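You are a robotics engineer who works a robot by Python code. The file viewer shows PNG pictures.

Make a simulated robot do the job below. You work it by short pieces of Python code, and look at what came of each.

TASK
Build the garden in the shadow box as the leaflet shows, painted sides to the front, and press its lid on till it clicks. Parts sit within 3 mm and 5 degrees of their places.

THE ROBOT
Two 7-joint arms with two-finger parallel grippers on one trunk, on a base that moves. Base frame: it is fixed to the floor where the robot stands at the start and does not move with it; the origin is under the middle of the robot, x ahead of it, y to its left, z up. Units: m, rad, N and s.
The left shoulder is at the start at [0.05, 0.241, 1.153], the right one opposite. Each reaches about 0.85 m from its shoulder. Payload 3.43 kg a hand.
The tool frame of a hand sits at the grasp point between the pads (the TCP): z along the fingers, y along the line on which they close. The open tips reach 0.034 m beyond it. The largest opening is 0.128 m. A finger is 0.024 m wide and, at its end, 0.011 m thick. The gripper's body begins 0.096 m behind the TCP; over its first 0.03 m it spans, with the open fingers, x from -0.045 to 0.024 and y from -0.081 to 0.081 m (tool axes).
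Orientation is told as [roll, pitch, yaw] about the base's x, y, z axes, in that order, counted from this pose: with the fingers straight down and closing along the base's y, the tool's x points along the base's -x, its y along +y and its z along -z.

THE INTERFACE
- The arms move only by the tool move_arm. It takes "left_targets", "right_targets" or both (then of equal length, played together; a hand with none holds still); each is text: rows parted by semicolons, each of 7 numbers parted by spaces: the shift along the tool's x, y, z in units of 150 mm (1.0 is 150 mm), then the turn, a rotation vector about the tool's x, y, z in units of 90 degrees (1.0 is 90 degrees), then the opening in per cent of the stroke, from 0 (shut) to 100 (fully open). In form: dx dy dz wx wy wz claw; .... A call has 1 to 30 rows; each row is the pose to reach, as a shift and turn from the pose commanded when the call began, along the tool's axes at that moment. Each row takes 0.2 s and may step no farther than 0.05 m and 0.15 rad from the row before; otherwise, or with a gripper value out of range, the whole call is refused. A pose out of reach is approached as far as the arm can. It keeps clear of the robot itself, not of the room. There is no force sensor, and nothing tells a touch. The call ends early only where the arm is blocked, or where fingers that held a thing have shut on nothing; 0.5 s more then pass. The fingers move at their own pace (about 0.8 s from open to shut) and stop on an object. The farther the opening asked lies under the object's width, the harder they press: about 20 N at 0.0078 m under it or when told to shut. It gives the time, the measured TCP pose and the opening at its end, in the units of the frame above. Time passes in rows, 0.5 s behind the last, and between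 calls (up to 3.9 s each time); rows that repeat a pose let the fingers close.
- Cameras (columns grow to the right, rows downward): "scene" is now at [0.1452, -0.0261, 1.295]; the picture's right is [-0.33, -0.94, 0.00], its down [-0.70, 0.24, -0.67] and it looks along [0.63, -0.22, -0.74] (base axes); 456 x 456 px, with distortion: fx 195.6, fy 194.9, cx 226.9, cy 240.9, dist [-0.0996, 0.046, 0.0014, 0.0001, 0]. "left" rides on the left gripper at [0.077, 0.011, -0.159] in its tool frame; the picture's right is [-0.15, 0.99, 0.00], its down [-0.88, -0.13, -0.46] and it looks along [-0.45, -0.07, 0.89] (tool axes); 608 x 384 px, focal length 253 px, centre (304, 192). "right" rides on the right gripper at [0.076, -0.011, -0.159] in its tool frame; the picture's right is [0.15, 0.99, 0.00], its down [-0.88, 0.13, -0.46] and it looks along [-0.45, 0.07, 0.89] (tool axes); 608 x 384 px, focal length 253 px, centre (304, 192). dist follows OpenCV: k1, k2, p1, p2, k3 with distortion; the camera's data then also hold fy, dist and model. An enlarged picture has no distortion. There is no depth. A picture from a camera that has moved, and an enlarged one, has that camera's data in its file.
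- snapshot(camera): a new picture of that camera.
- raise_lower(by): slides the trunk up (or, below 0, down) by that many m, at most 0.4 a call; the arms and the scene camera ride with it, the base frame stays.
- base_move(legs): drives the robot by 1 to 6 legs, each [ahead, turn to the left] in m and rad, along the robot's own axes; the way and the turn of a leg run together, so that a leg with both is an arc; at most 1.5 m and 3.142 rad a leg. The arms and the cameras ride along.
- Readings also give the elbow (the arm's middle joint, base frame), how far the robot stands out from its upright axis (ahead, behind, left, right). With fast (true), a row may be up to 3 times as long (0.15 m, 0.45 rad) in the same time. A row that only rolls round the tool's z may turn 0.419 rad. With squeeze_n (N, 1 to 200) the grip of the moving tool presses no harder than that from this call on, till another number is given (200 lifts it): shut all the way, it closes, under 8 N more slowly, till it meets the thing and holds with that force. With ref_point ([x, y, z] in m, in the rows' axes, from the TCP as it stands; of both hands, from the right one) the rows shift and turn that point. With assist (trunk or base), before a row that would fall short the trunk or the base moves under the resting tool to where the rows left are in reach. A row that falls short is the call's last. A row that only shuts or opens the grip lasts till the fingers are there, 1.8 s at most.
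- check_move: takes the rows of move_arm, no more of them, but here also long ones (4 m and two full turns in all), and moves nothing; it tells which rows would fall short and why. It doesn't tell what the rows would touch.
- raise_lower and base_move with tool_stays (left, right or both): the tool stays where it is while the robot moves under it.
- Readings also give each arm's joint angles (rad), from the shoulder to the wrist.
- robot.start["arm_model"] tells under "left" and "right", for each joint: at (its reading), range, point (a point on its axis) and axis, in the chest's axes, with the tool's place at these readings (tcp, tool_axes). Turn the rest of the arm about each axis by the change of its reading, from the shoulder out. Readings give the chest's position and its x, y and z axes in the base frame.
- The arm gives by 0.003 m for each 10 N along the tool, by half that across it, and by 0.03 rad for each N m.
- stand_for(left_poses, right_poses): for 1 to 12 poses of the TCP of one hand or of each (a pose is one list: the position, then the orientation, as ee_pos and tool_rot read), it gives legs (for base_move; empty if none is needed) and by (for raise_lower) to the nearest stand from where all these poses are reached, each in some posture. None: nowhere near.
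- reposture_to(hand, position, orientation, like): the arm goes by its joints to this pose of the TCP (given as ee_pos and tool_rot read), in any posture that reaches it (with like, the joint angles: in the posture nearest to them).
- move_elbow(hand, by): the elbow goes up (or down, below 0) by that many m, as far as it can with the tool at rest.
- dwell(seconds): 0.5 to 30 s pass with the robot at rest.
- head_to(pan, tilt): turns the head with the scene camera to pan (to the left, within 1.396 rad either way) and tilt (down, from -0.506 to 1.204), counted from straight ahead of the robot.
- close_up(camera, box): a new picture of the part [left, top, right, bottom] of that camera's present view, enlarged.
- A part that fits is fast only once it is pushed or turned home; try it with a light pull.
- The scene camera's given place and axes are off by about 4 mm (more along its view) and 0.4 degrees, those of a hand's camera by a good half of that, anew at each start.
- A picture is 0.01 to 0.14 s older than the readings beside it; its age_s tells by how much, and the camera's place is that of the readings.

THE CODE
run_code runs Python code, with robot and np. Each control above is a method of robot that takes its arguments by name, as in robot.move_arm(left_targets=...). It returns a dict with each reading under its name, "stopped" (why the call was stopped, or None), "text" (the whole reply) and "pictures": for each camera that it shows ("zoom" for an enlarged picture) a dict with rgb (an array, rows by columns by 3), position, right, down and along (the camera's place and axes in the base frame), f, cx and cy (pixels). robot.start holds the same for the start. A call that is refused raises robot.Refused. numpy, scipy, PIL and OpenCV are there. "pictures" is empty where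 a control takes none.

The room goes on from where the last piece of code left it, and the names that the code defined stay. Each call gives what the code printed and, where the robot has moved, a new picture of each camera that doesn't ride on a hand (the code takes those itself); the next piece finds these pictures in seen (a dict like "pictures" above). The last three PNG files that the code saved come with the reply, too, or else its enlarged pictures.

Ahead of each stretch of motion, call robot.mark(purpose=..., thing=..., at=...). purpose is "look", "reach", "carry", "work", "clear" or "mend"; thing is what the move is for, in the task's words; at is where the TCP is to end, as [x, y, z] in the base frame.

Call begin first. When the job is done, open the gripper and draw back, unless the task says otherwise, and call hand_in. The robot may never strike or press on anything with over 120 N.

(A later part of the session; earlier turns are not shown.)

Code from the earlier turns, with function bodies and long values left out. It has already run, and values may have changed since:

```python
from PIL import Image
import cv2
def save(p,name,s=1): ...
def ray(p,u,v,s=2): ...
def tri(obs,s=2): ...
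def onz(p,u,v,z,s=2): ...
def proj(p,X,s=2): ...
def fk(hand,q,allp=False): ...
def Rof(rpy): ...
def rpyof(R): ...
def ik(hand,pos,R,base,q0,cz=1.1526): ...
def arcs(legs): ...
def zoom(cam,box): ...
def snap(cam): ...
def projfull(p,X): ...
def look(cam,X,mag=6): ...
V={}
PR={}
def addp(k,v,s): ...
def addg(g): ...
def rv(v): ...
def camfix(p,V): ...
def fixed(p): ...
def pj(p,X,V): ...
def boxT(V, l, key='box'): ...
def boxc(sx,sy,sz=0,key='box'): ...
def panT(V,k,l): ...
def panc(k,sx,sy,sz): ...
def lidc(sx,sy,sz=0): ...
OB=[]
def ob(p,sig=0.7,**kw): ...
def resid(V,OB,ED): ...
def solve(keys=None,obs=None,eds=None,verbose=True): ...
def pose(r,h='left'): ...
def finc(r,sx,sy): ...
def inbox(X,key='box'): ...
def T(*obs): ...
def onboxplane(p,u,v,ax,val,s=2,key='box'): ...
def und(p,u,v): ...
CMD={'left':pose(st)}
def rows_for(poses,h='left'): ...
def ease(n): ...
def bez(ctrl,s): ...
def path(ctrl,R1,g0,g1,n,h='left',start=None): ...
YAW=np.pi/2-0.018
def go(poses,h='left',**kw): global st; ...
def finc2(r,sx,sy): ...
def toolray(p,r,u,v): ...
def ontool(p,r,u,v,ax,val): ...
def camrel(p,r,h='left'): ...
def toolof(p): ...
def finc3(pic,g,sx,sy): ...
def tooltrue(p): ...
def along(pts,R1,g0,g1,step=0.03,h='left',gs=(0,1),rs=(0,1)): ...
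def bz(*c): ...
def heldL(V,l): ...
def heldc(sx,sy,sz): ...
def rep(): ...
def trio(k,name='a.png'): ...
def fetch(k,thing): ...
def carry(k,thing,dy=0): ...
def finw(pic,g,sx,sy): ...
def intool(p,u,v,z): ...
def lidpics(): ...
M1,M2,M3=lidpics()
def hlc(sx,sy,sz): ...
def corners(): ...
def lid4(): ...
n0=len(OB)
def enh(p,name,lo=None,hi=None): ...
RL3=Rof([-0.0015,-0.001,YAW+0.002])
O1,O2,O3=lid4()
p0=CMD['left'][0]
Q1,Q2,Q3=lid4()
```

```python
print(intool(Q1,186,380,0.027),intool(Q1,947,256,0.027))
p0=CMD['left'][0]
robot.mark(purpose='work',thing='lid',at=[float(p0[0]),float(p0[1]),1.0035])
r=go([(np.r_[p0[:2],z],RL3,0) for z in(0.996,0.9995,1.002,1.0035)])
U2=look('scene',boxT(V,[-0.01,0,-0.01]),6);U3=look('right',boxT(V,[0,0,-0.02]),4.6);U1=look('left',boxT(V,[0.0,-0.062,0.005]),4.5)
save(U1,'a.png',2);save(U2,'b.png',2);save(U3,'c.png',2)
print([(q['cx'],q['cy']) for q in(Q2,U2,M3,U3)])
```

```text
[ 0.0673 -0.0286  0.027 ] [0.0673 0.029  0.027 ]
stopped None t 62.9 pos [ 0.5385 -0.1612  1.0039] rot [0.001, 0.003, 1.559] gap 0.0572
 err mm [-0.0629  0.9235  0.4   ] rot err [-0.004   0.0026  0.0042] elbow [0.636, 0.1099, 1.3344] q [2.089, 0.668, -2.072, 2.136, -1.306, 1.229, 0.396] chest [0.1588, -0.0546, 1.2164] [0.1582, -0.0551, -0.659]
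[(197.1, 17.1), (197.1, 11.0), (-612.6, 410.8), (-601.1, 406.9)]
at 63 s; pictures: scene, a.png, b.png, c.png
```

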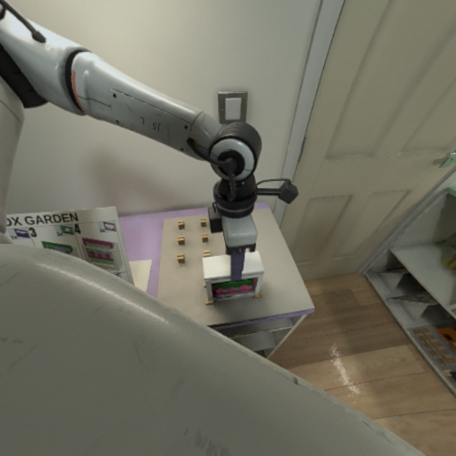

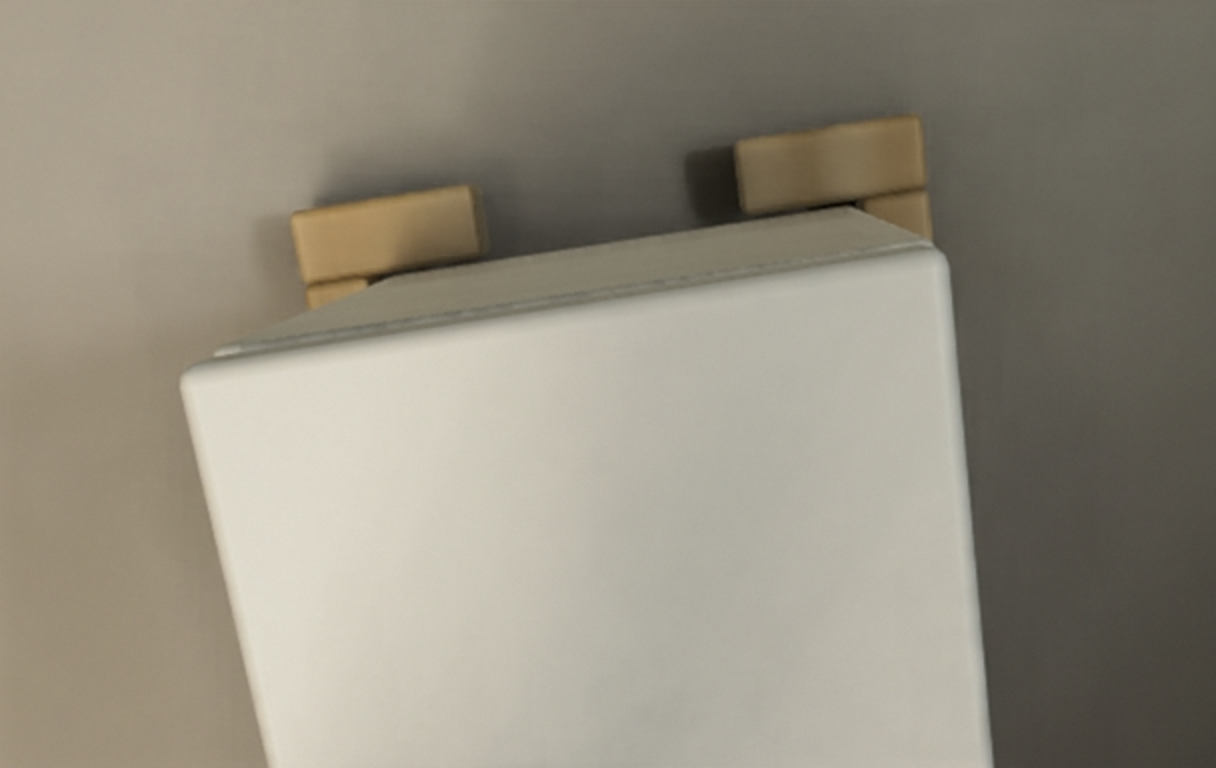

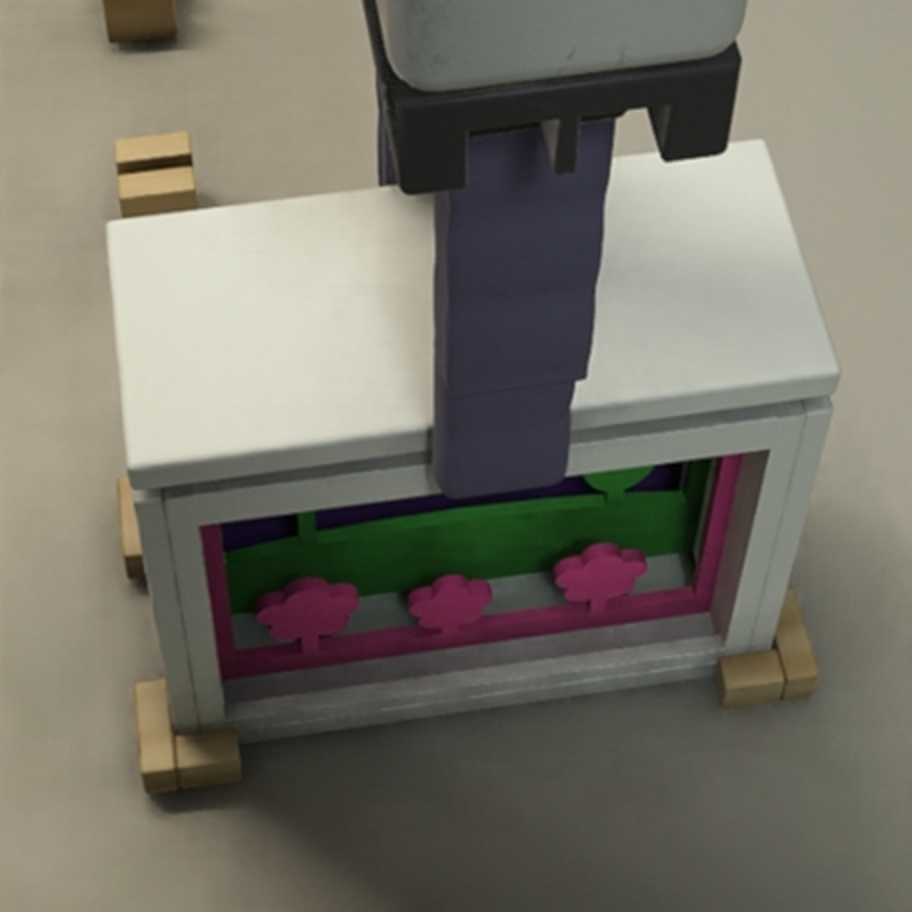

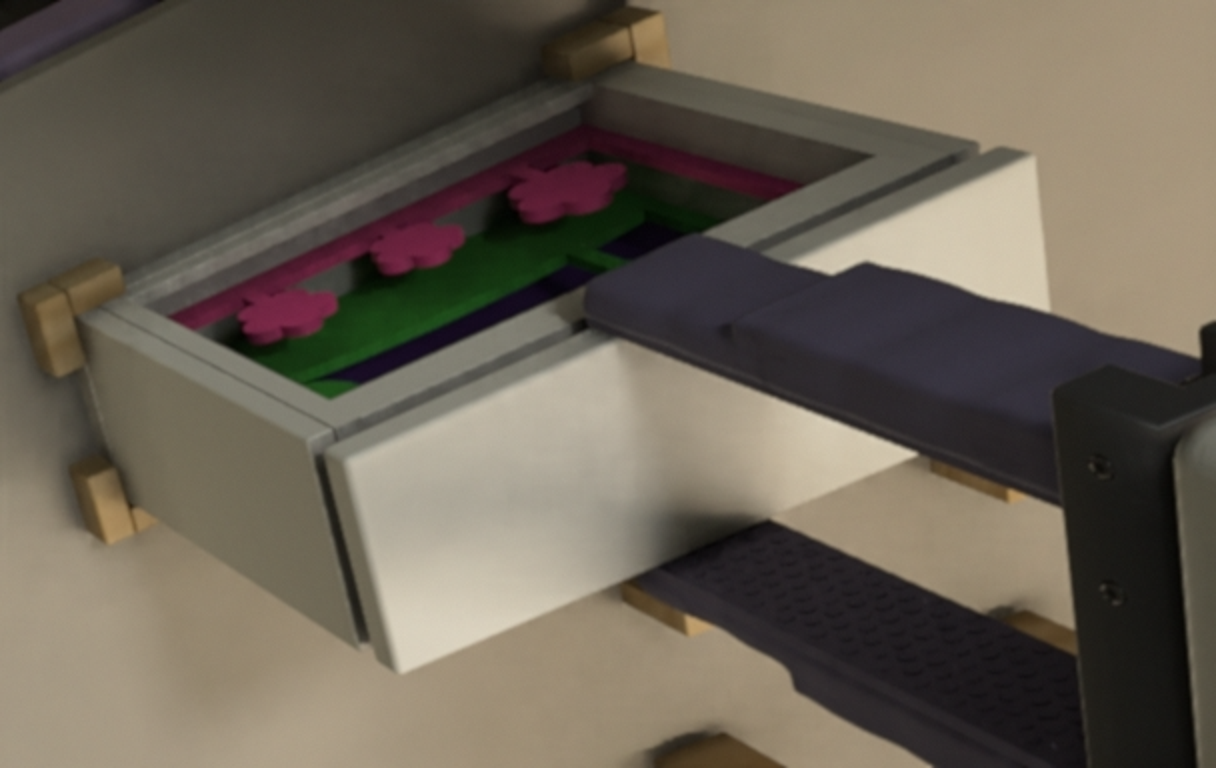

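```python
def fitlid(tag,*views):
    n0=len(OB);gs=[]
    for p,sig,kw in views:
        p['g']=p['cam'][0]+tag;addg(p['g']);PR['g_'+p['g']][1][:3]=0.001;gs.append('g_'+p['g']);ob(p,sig,**kw)
    solve(['hl']+list(set(gs)),OB[n0:],verbose=False);print('hl mm/mrad',V['hl']*1000)
    print([(o[0]['g'],o[4],r.round(1)) for o,r in zip(OB[n0:],resid(V,OB[n0:],[])) if np.abs(r).max()>1.3])
fitlid('9',(U1,1.2,dict(tBR=(178,374),tFR=(947,249),footFR=(851,206))),
 (U2,0.7,dict(tBL=(105,222),tBR=(763,139),tFR=(839,373),tFL=(127,469),bFL=(130,490),bFR=(834,393),FL2=(134,501),FR2=(832,406))),
 (U3,0.7,dict(tFL=(1035,154),tFR=(343,459),tBR=(399,673),bFL=(1003,146),bFR=(322,448),FL2=(979,142),FR2=(307,441),BR2=(358,649))))
print(intool(U1,178,374,0.027),intool(U1,947,249,0.027),CMD['left'][0])
```

```text
hl mm/mrad [-0.2957  0.4784  5.0677  5.2322  5.5552  6.271 ]
[('s9', 'FR2', array([-0.2,  1.5])), ('r9', 'tBR', array([-1.8,  0.8])), ('r9', 'BR2', array([1.4, 2.6]))]
[ 0.0671 -0.0287  0.027 ] [0.0671 0.0291 0.027 ] [ 0.5386 -0.1621  1.0035]
at 63 s; pictures: none, as the robot has not moved
```

```python
p0=CMD['left'][0];xy=p0[:2]+[0,-0.0002];RL4=Rof([-0.002,-0.001,YAW+0.0005])
robot.mark(purpose='mend',thing='lid',at=[float(xy[0]),float(xy[1]),0.999])
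r=go([(np.r_[xy,z],RL4,0) for z in(1.008,1.014,1.016,1.012,1.007,1.0036)])
O1,O2,O3=lid4()
```

```text
stopped None t 64.4 pos [ 0.5383 -0.1608  1.0028] rot [0.001, 0.003, 1.559] gap 0.0572
 err mm [-0.2629  1.5235 -0.8   ] rot err [-0.004   0.0031  0.0057] elbow [0.6367, 0.1073, 1.3332] q [2.084, 0.672, -2.066, 2.136, -1.309, 1.232, 0.396] chest [0.1588, -0.0546, 1.2165] [0.1582, -0.055, -0.659]
[ 0.5383 -0.1628  1.0034] [-0.0016  0.0048  1.5596]
at 64 s; pictures: scene, a.png, b.png, c.png
```

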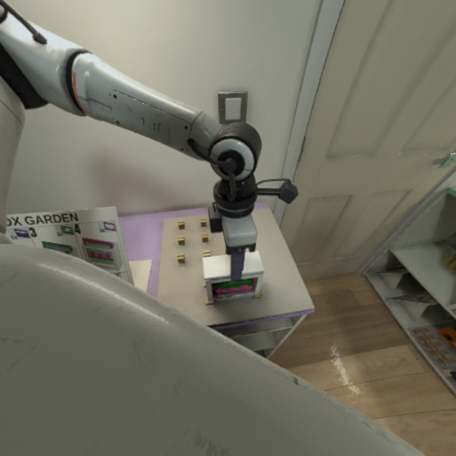

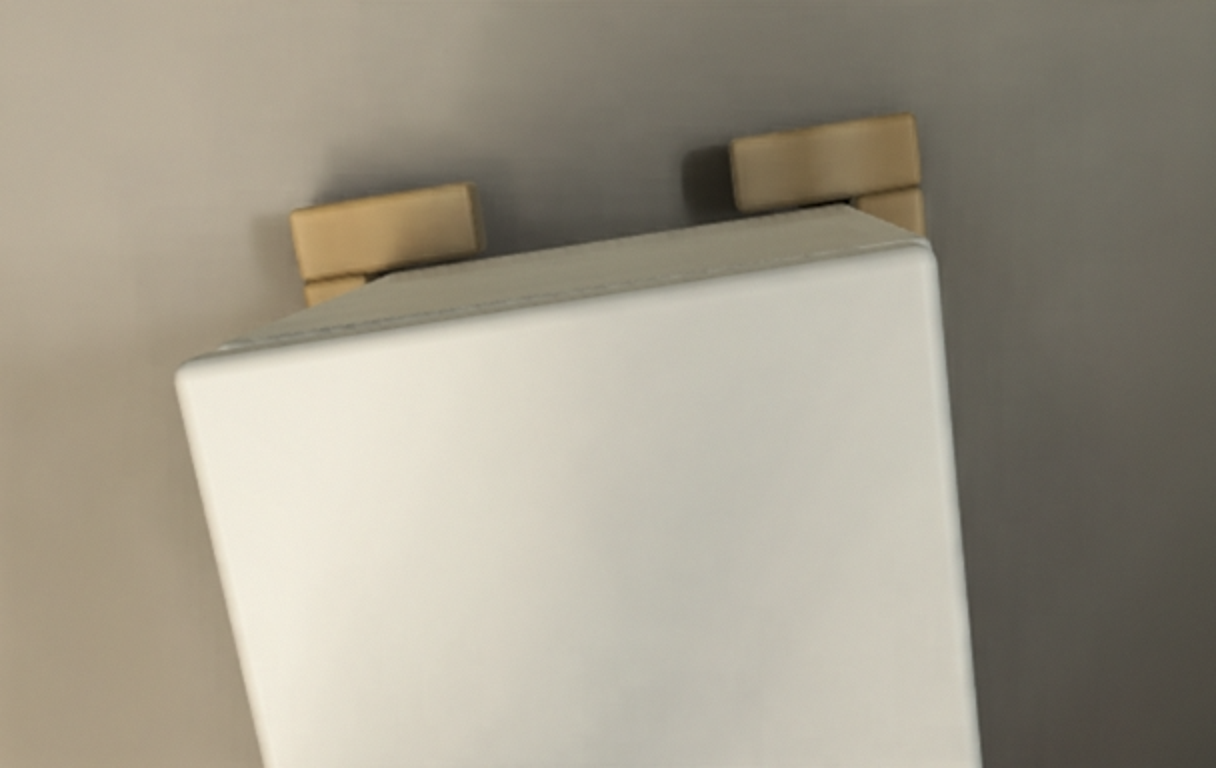

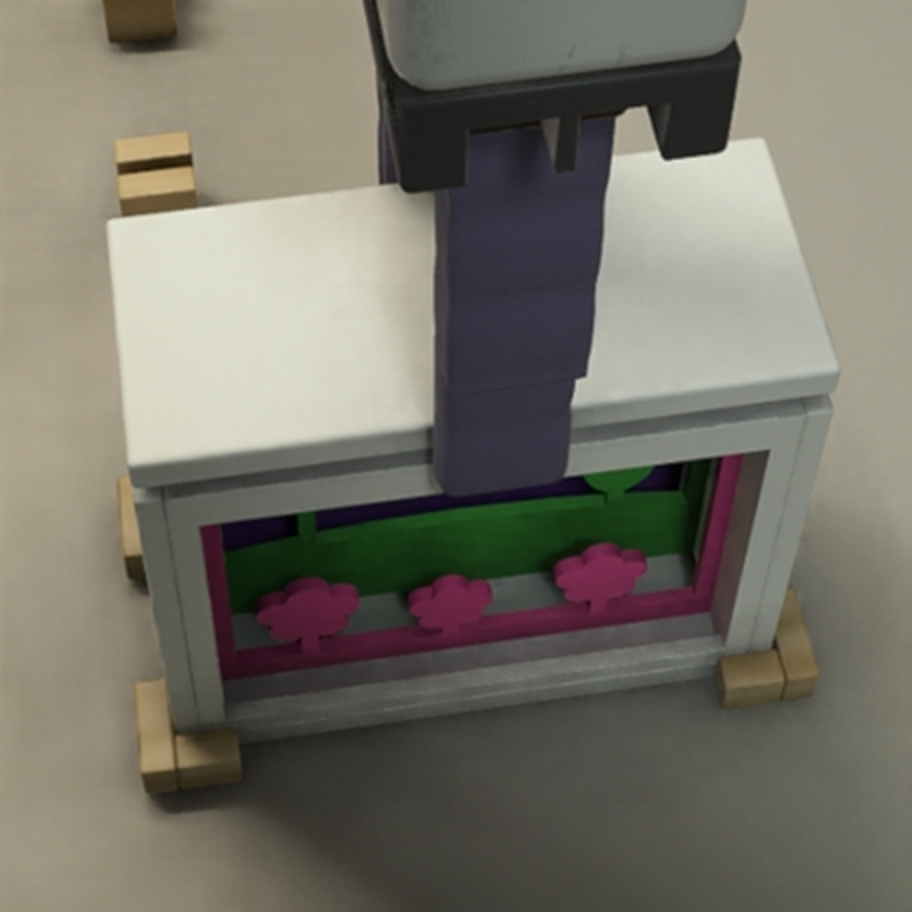

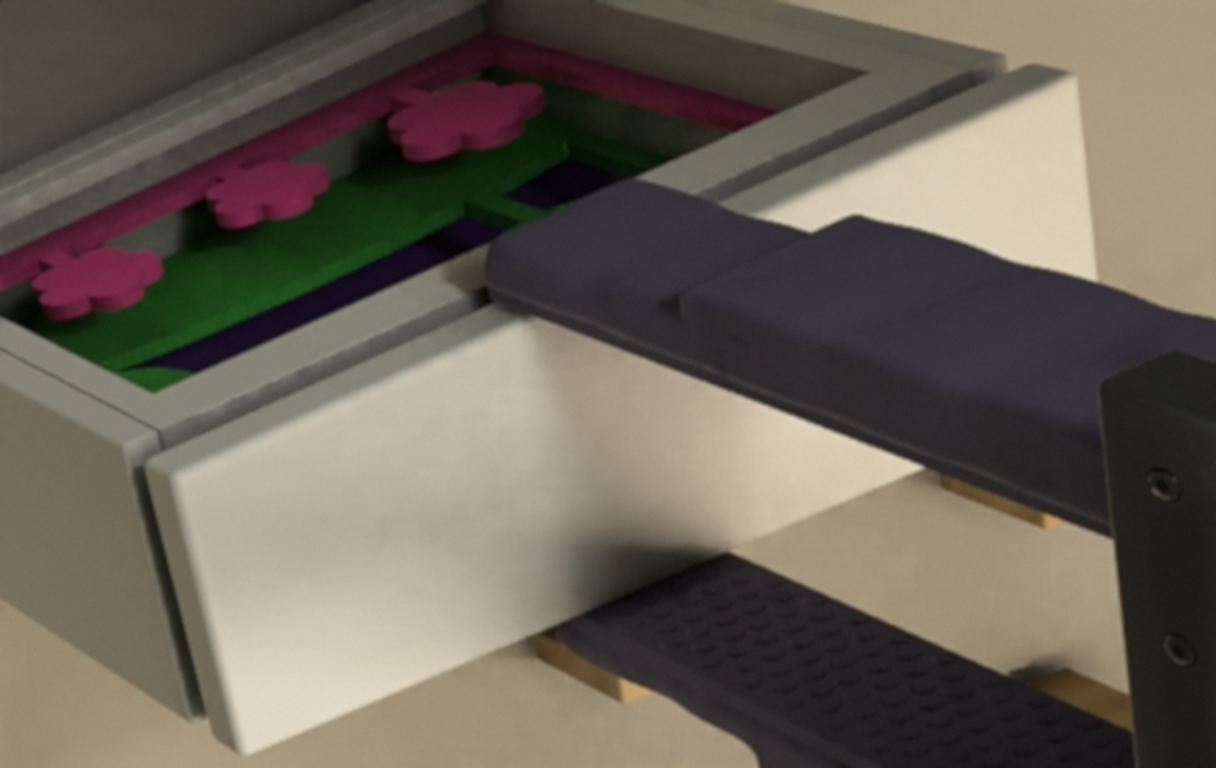

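```python
xy=CMD['left'][0][:2]+[-0.0003,0]
r=go([(np.r_[xy,z],RL4,0) for z in(1.0028,1.0015,1.0003,0.999)])
O1,O2,O3=lid4()
```

```text
stopped None t 65.5 pos [ 0.538  -0.1616  1.0001] rot [0.002, 0.001, 1.559] gap 0.0572
 err mm [-0.2629  0.7235  1.1   ] rot err [-0.0019  0.004   0.0057] elbow [0.6357, 0.1049, 1.3346] q [2.089, 0.663, -2.086, 2.136, -1.311, 1.215, 0.398] chest [0.1581, -0.0552, 1.2184] [0.1582, -0.055, -0.659]
[ 0.5378 -0.1615  1.0004] [-0.0001  0.0049  1.559 ]
at 66 s; pictures: scene, a.png, b.png, c.png
```

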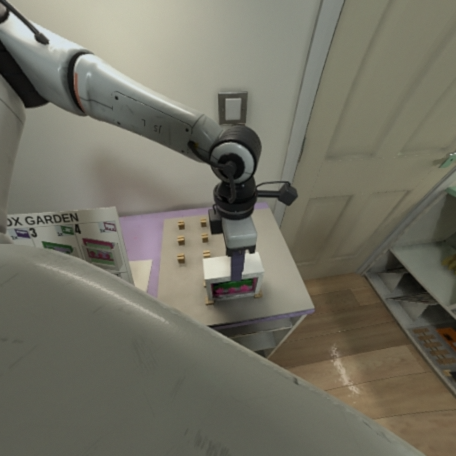

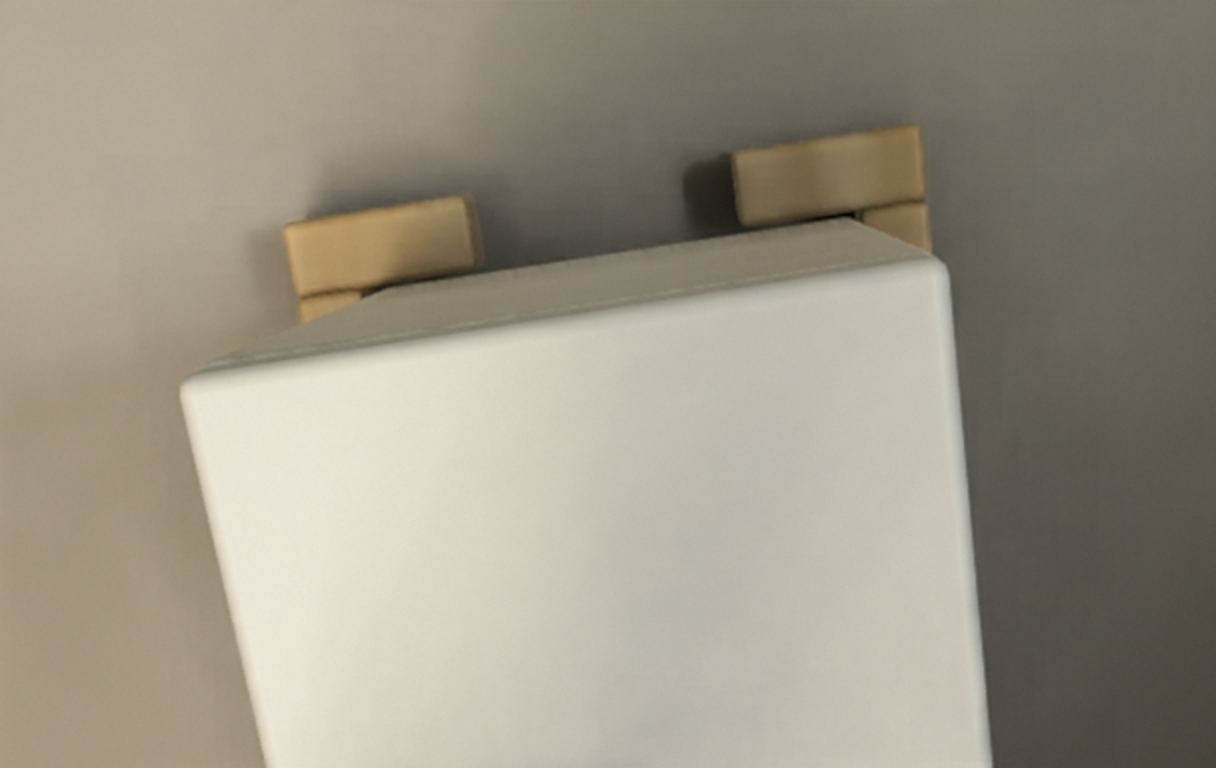

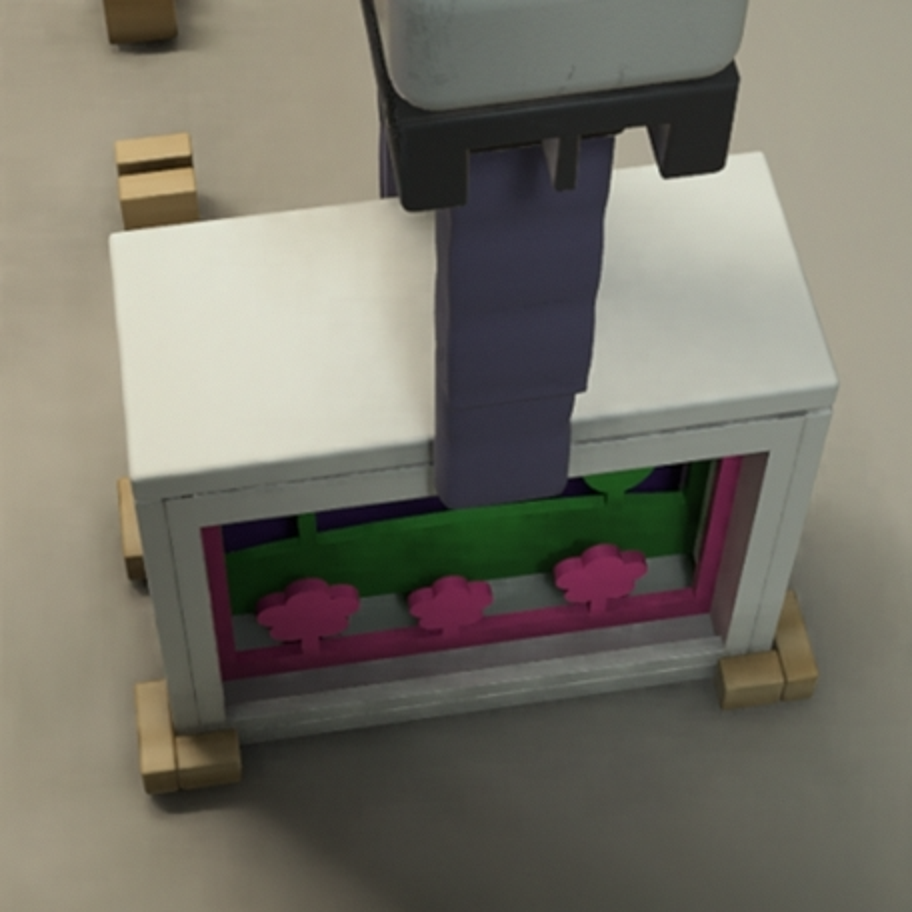

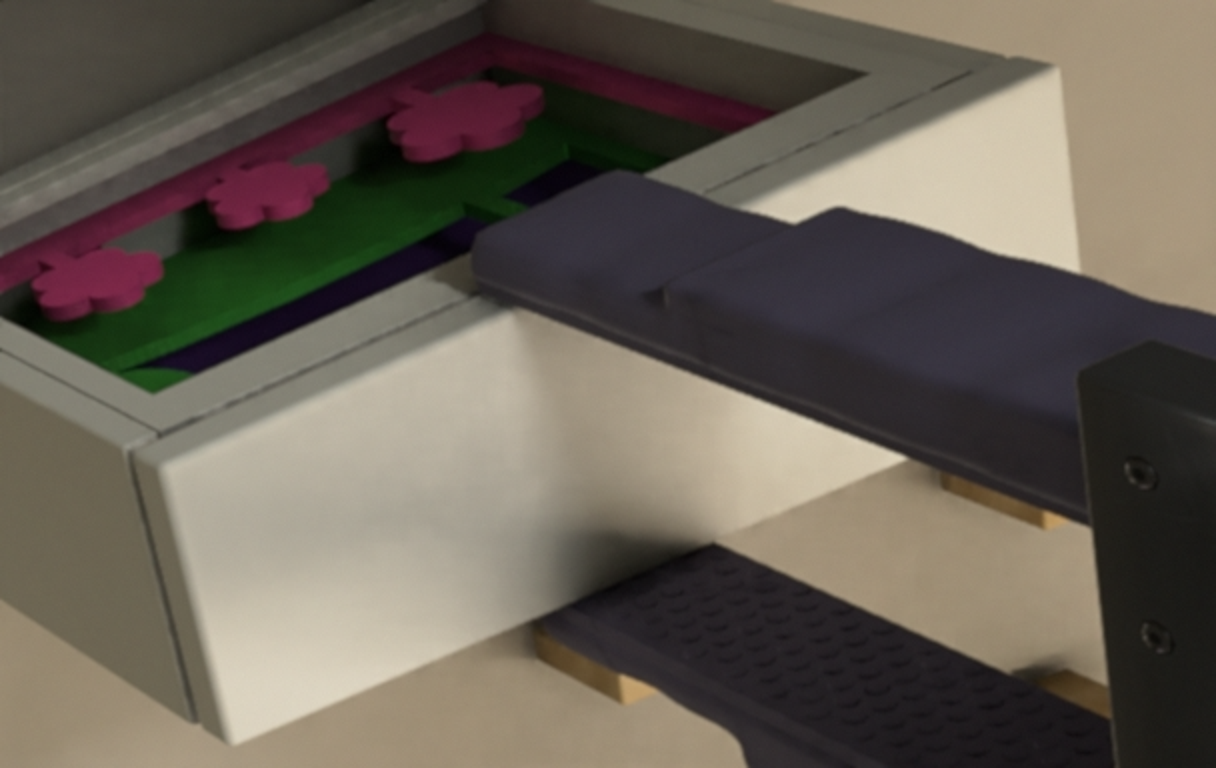

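```python
xy=CMD['left'][0][:2]+[0.0003,0]
robot.mark(purpose='work',thing='lid',at=[float(xy[0]),float(xy[1]),0.9985])
r=go([(np.r_[xy,z],RL4,0) for z in(0.996,0.993,0.990,0.987,0.985)])
W1,W2,W3=lid4()
print([(q['cx'],q['cy']) for q in(O1,W1,O2,W2,O3,W3,Q1,Q2,Q3)])
```

```text
stopped None t 66.7 pos [ 0.5383 -0.1616  0.9986] rot [-0.002, 0.002, 1.559] gap 0.0573
 err mm [-0.2629  0.7235 13.6   ] rot err [-0.003   0.      0.0057] elbow [0.6319, 0.1034, 1.3363] q [2.079, 0.661, -2.086, 2.131, -1.318, 1.215, 0.396] chest [0.1576, -0.0534, 1.2178] [0.1582, -0.055, -0.659]
[ 0.5377 -0.1621  0.9987] [-0.0037  0.0035  1.558 ]
[(355.8, 658.1), (355.8, 653.6), (197.1, 11.0), (197.1, 17.1), (-929.0, 468.0), (-923.0, 468.0), (357.6, 654.7), (197.1, 17.1), (-918.0, 460.2)]
at 67 s; pictures: scene, a.png, b.png, c.png
```

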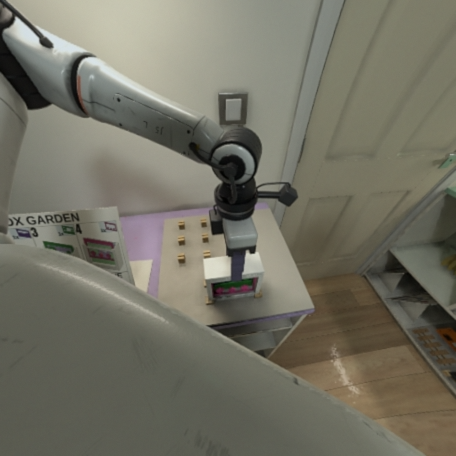

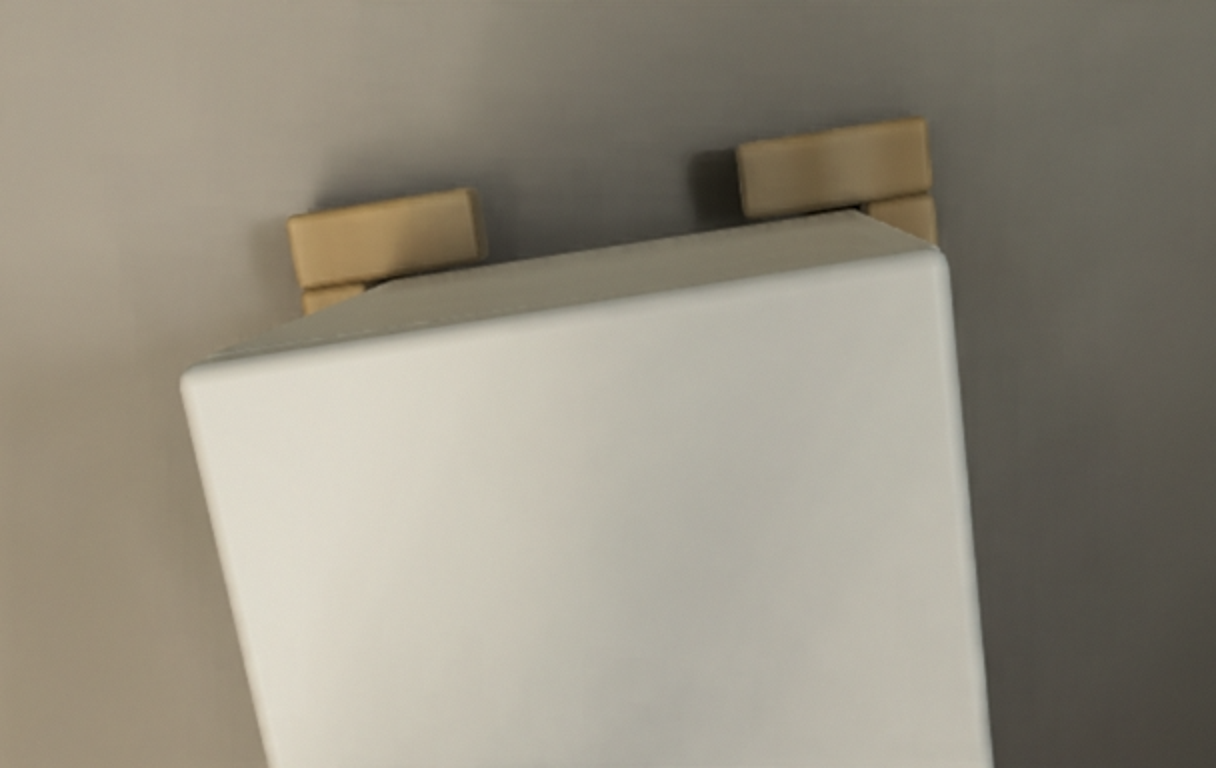

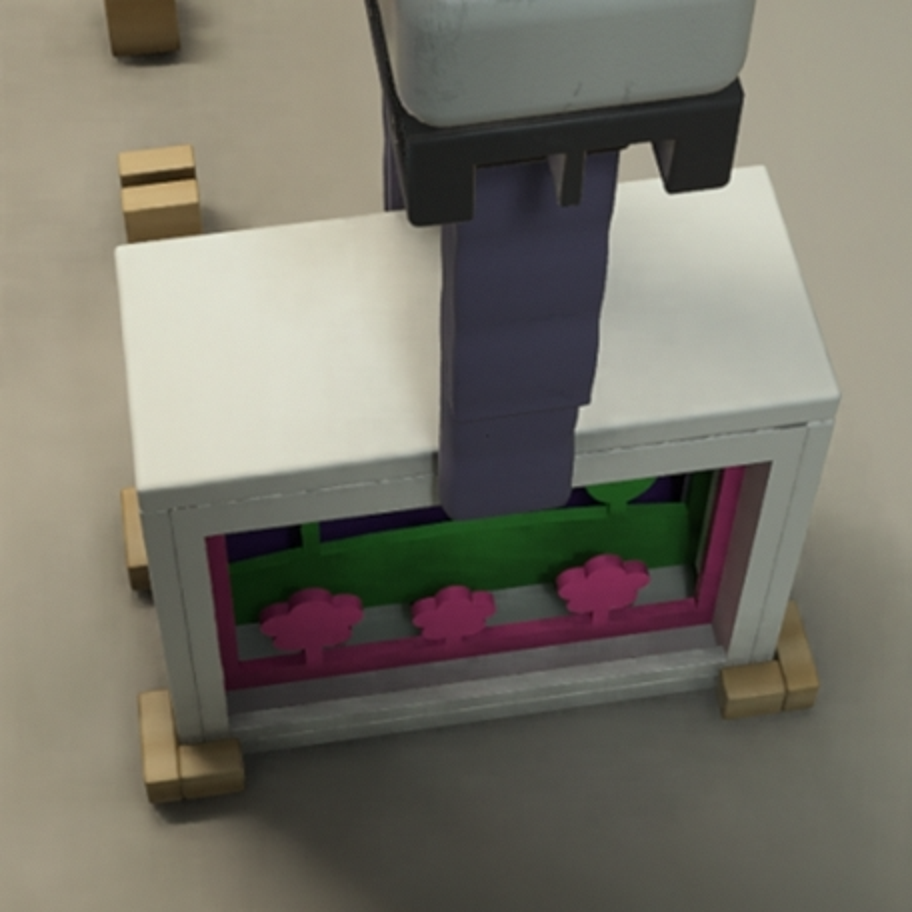

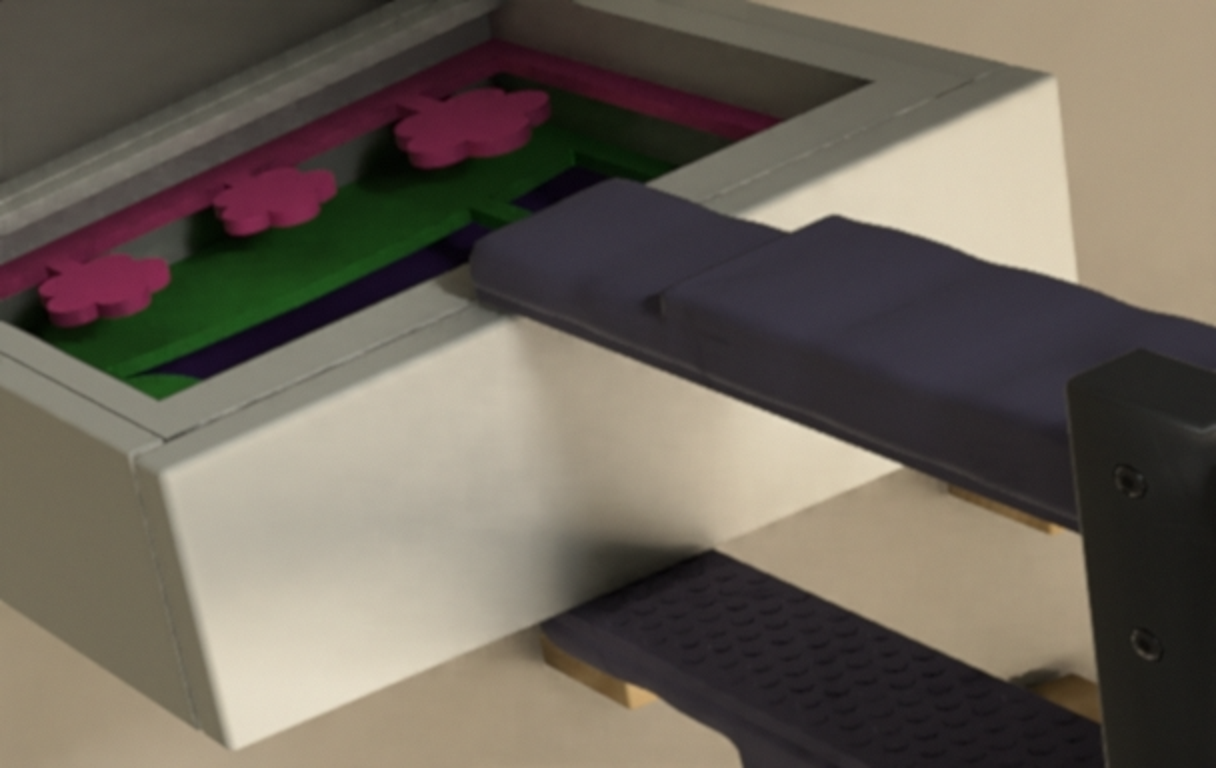

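```python
xy=CMD['left'][0][:2]
r=go([(np.r_[xy,z],RL4,0) for z in(0.990,0.9945,0.9975,0.9988)])
X1,X2,X3=lid4()
```

```text
stopped None t 67.7 pos [ 0.5385 -0.1617  0.9988] rot [0.0, 0.001, 1.559] gap 0.0573
 err mm [-0.0629  0.6235  0.    ] rot err [-0.002   0.002   0.0057] elbow [0.6355, 0.1047, 1.334] q [2.082, 0.665, -2.08, 2.136, -1.314, 1.218, 0.4] chest [0.159, -0.0548, 1.2167] [0.1582, -0.0551, -0.659]
[ 0.5378 -0.1622  1.0001] [0.0001 0.0035 1.5583]
at 68 s; pictures: scene, a.png, b.png, c.png
```

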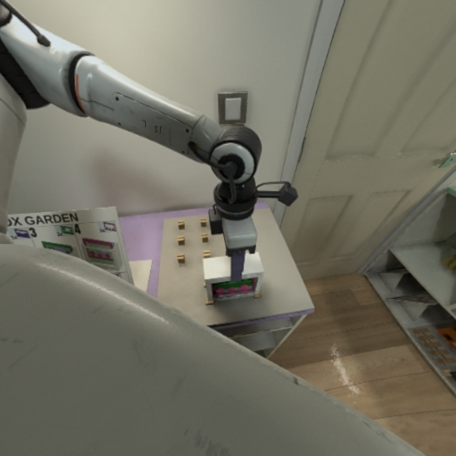

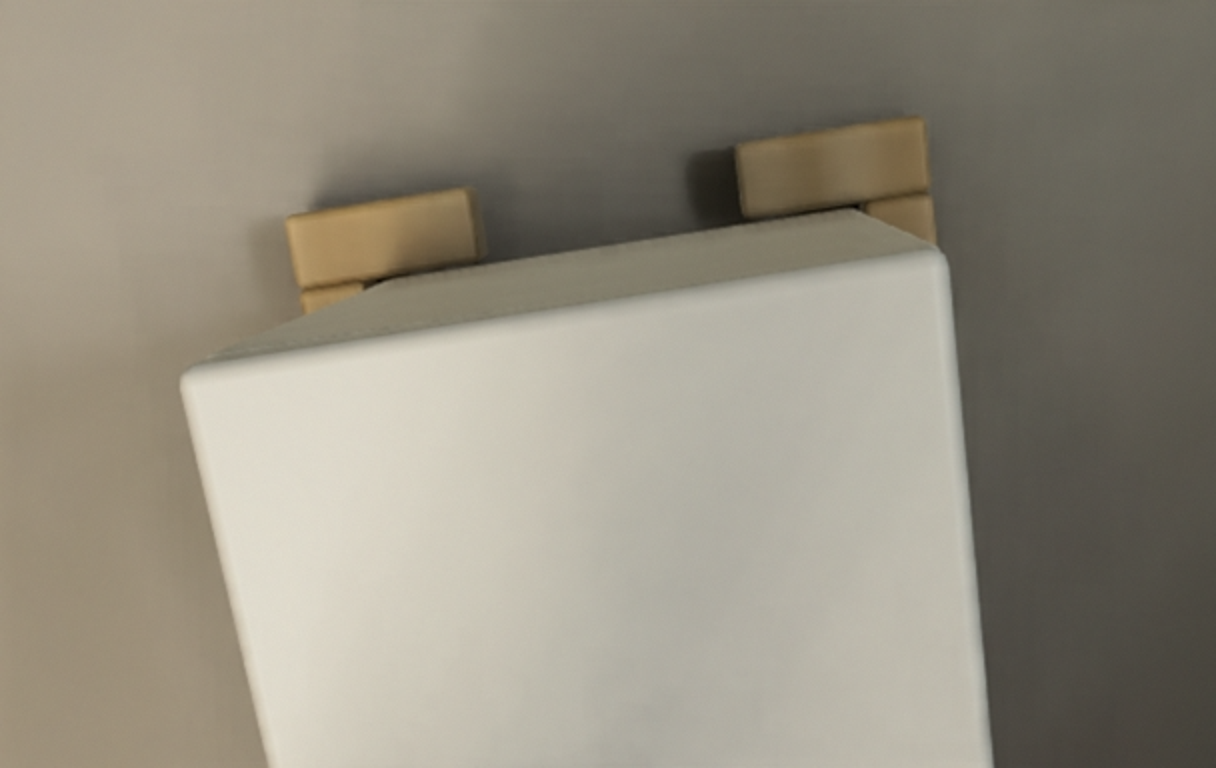

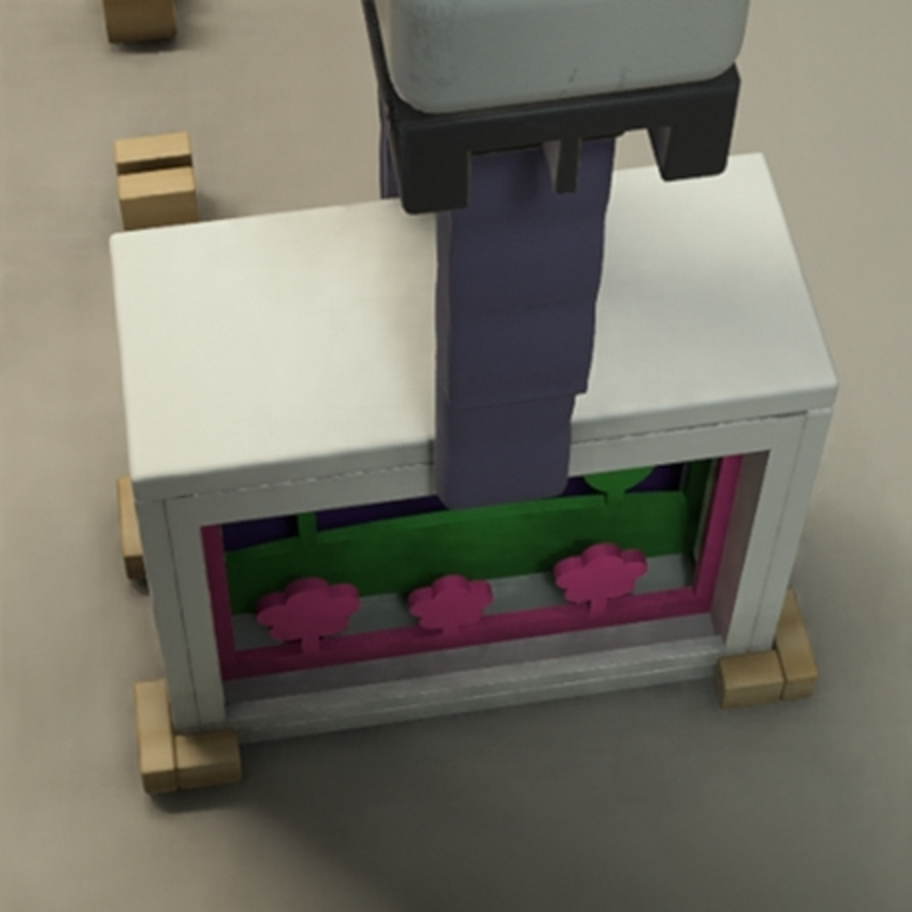

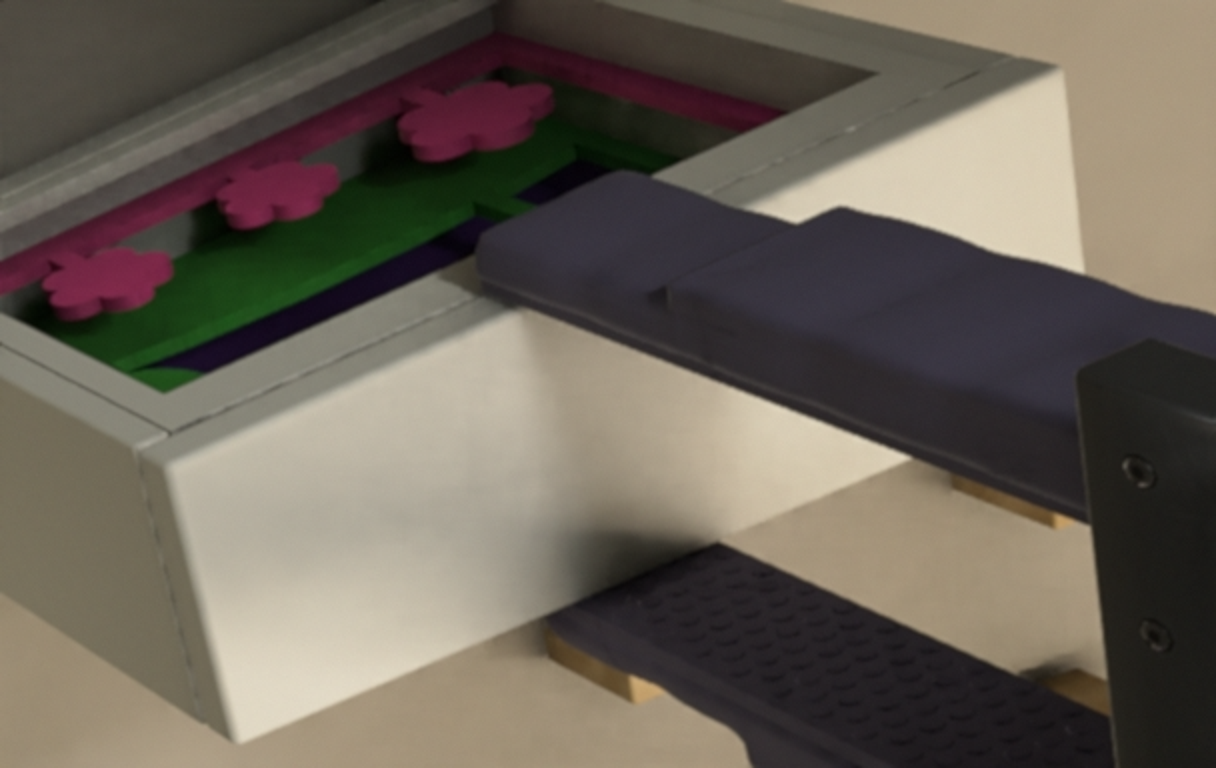

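```python
def fixedviews():
    return zoom('scene',[195,240,271,316]),zoom('right',[440,100,570,182])
Y0=fixedviews()
r=go([(np.r_[xy,z],RL4,0) for z in(0.9996,1.0005)])
Y1=fixedviews()
def flow(a,b,pts):
    ga=cv2.cvtColor(a['rgb'],cv2.COLOR_RGB2GRAY);gb=cv2.cvtColor(b['rgb'],cv2.COLOR_RGB2GRAY)
    gb=np.clip(gb*(ga.mean()/gb.mean()),0,255).astype(np.uint8)
    for k,X in pts.items():
        uv=pj(a,X,V).astype(np.float32).reshape(1,1,2)
        q,s_,e_=cv2.calcOpticalFlowPyrLK(ga,gb,uv,None,winSize=(19,19),maxLevel=1)
        d=(q-uv).ravel();j=(pj(a,np.array(X)+[0,0,0.001],V)-pj(a,X,V))
        print('  ',k,uv.ravel().round(),d.round(2),'as dz mm',round(float(d@j/(j@j)),2))
PT={'lidFL':boxT(V,[-0.0288,0.068,0.008],'box2'),'lidBR':boxT(V,[0.0288,-0.068,0.008],'box2'),'winTL':boxT(V,[-0.0288,0.055,-0.017],'box2'),'winTR':boxT(V,[-0.0288,-0.055,-0.017],'box2'),
    'flowerM':boxT(V,[-0.016,0.0,-0.08],'box2'),'flowerL':boxT(V,[-0.016,0.036,-0.07],'box2'),'blockL':boxT(V,[-0.037,0.076,-0.103],'box2'),'blockR':boxT(V,[-0.037,-0.076,-0.103],'box2')}
for i in(0,1): print(i);flow(Y0[i],Y1[i],PT)
save(Y1[0],'a.png',2);save(Y1[1],'b.png',2);corners()
```

```text
stopped None t 68.4 pos [ 0.5381 -0.1619  0.999 ] rot [0.0, 0.001, 1.559] gap 0.0572
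 err mm [-0.4629  0.4235 -1.5   ] rot err [-0.002   0.002   0.0057] elbow [0.6346, 0.1073, 1.3308] q [2.084, 0.665, -2.08, 2.136, -1.314, 1.22, 0.4] chest [0.1591, -0.0548, 1.217] [0.1582, -0.055, -0.659]
0
   lidFL [ 60. 235.] [ 0.03 -1.09] as dz mm 0.78
   lidBR [374.  72.] [ 0.35 -1.36] as dz mm 0.94
   winTL [ 99. 263.] [0.15 0.42] as dz mm -0.35
   winTR [371. 226.] [0.2  0.43] as dz mm -0.29
   flowerM [228. 290.] [0.05 0.42] as dz mm -0.39
   flowerL [147. 290.] [0.24 0.41] as dz mm -0.39
   blockL [ 66. 380.] [0.26 0.36] as dz mm -0.43
   blockR [399. 332.] [0.09 0.36] as dz mm -0.31
1
   lidFL [489.  93.] [3.06 0.4 ] as dz mm 1.41
   lidBR [169. 357.] [2.08 0.9 ] as dz mm 1.36
   winTL [405.  96.] [ 0.92 -0.27] as dz mm 0.43
   winTR [139. 216.] [ 0.33 -0.1 ] as dz mm 0.17
   flowerM [185. 149.] [ 0.43 -0.17] as dz mm 0.25
   flowerL [277. 118.] [ 0.57 -0.32] as dz mm 0.29
   blockL [309.  24.] [ 0.48 -0.2 ] as dz mm 0.28
   blockR [ -6. 172.] [0.33 0.03] as dz mm 0.29
at 68 s; pictures: scene, a.png, b.png, d.png
```

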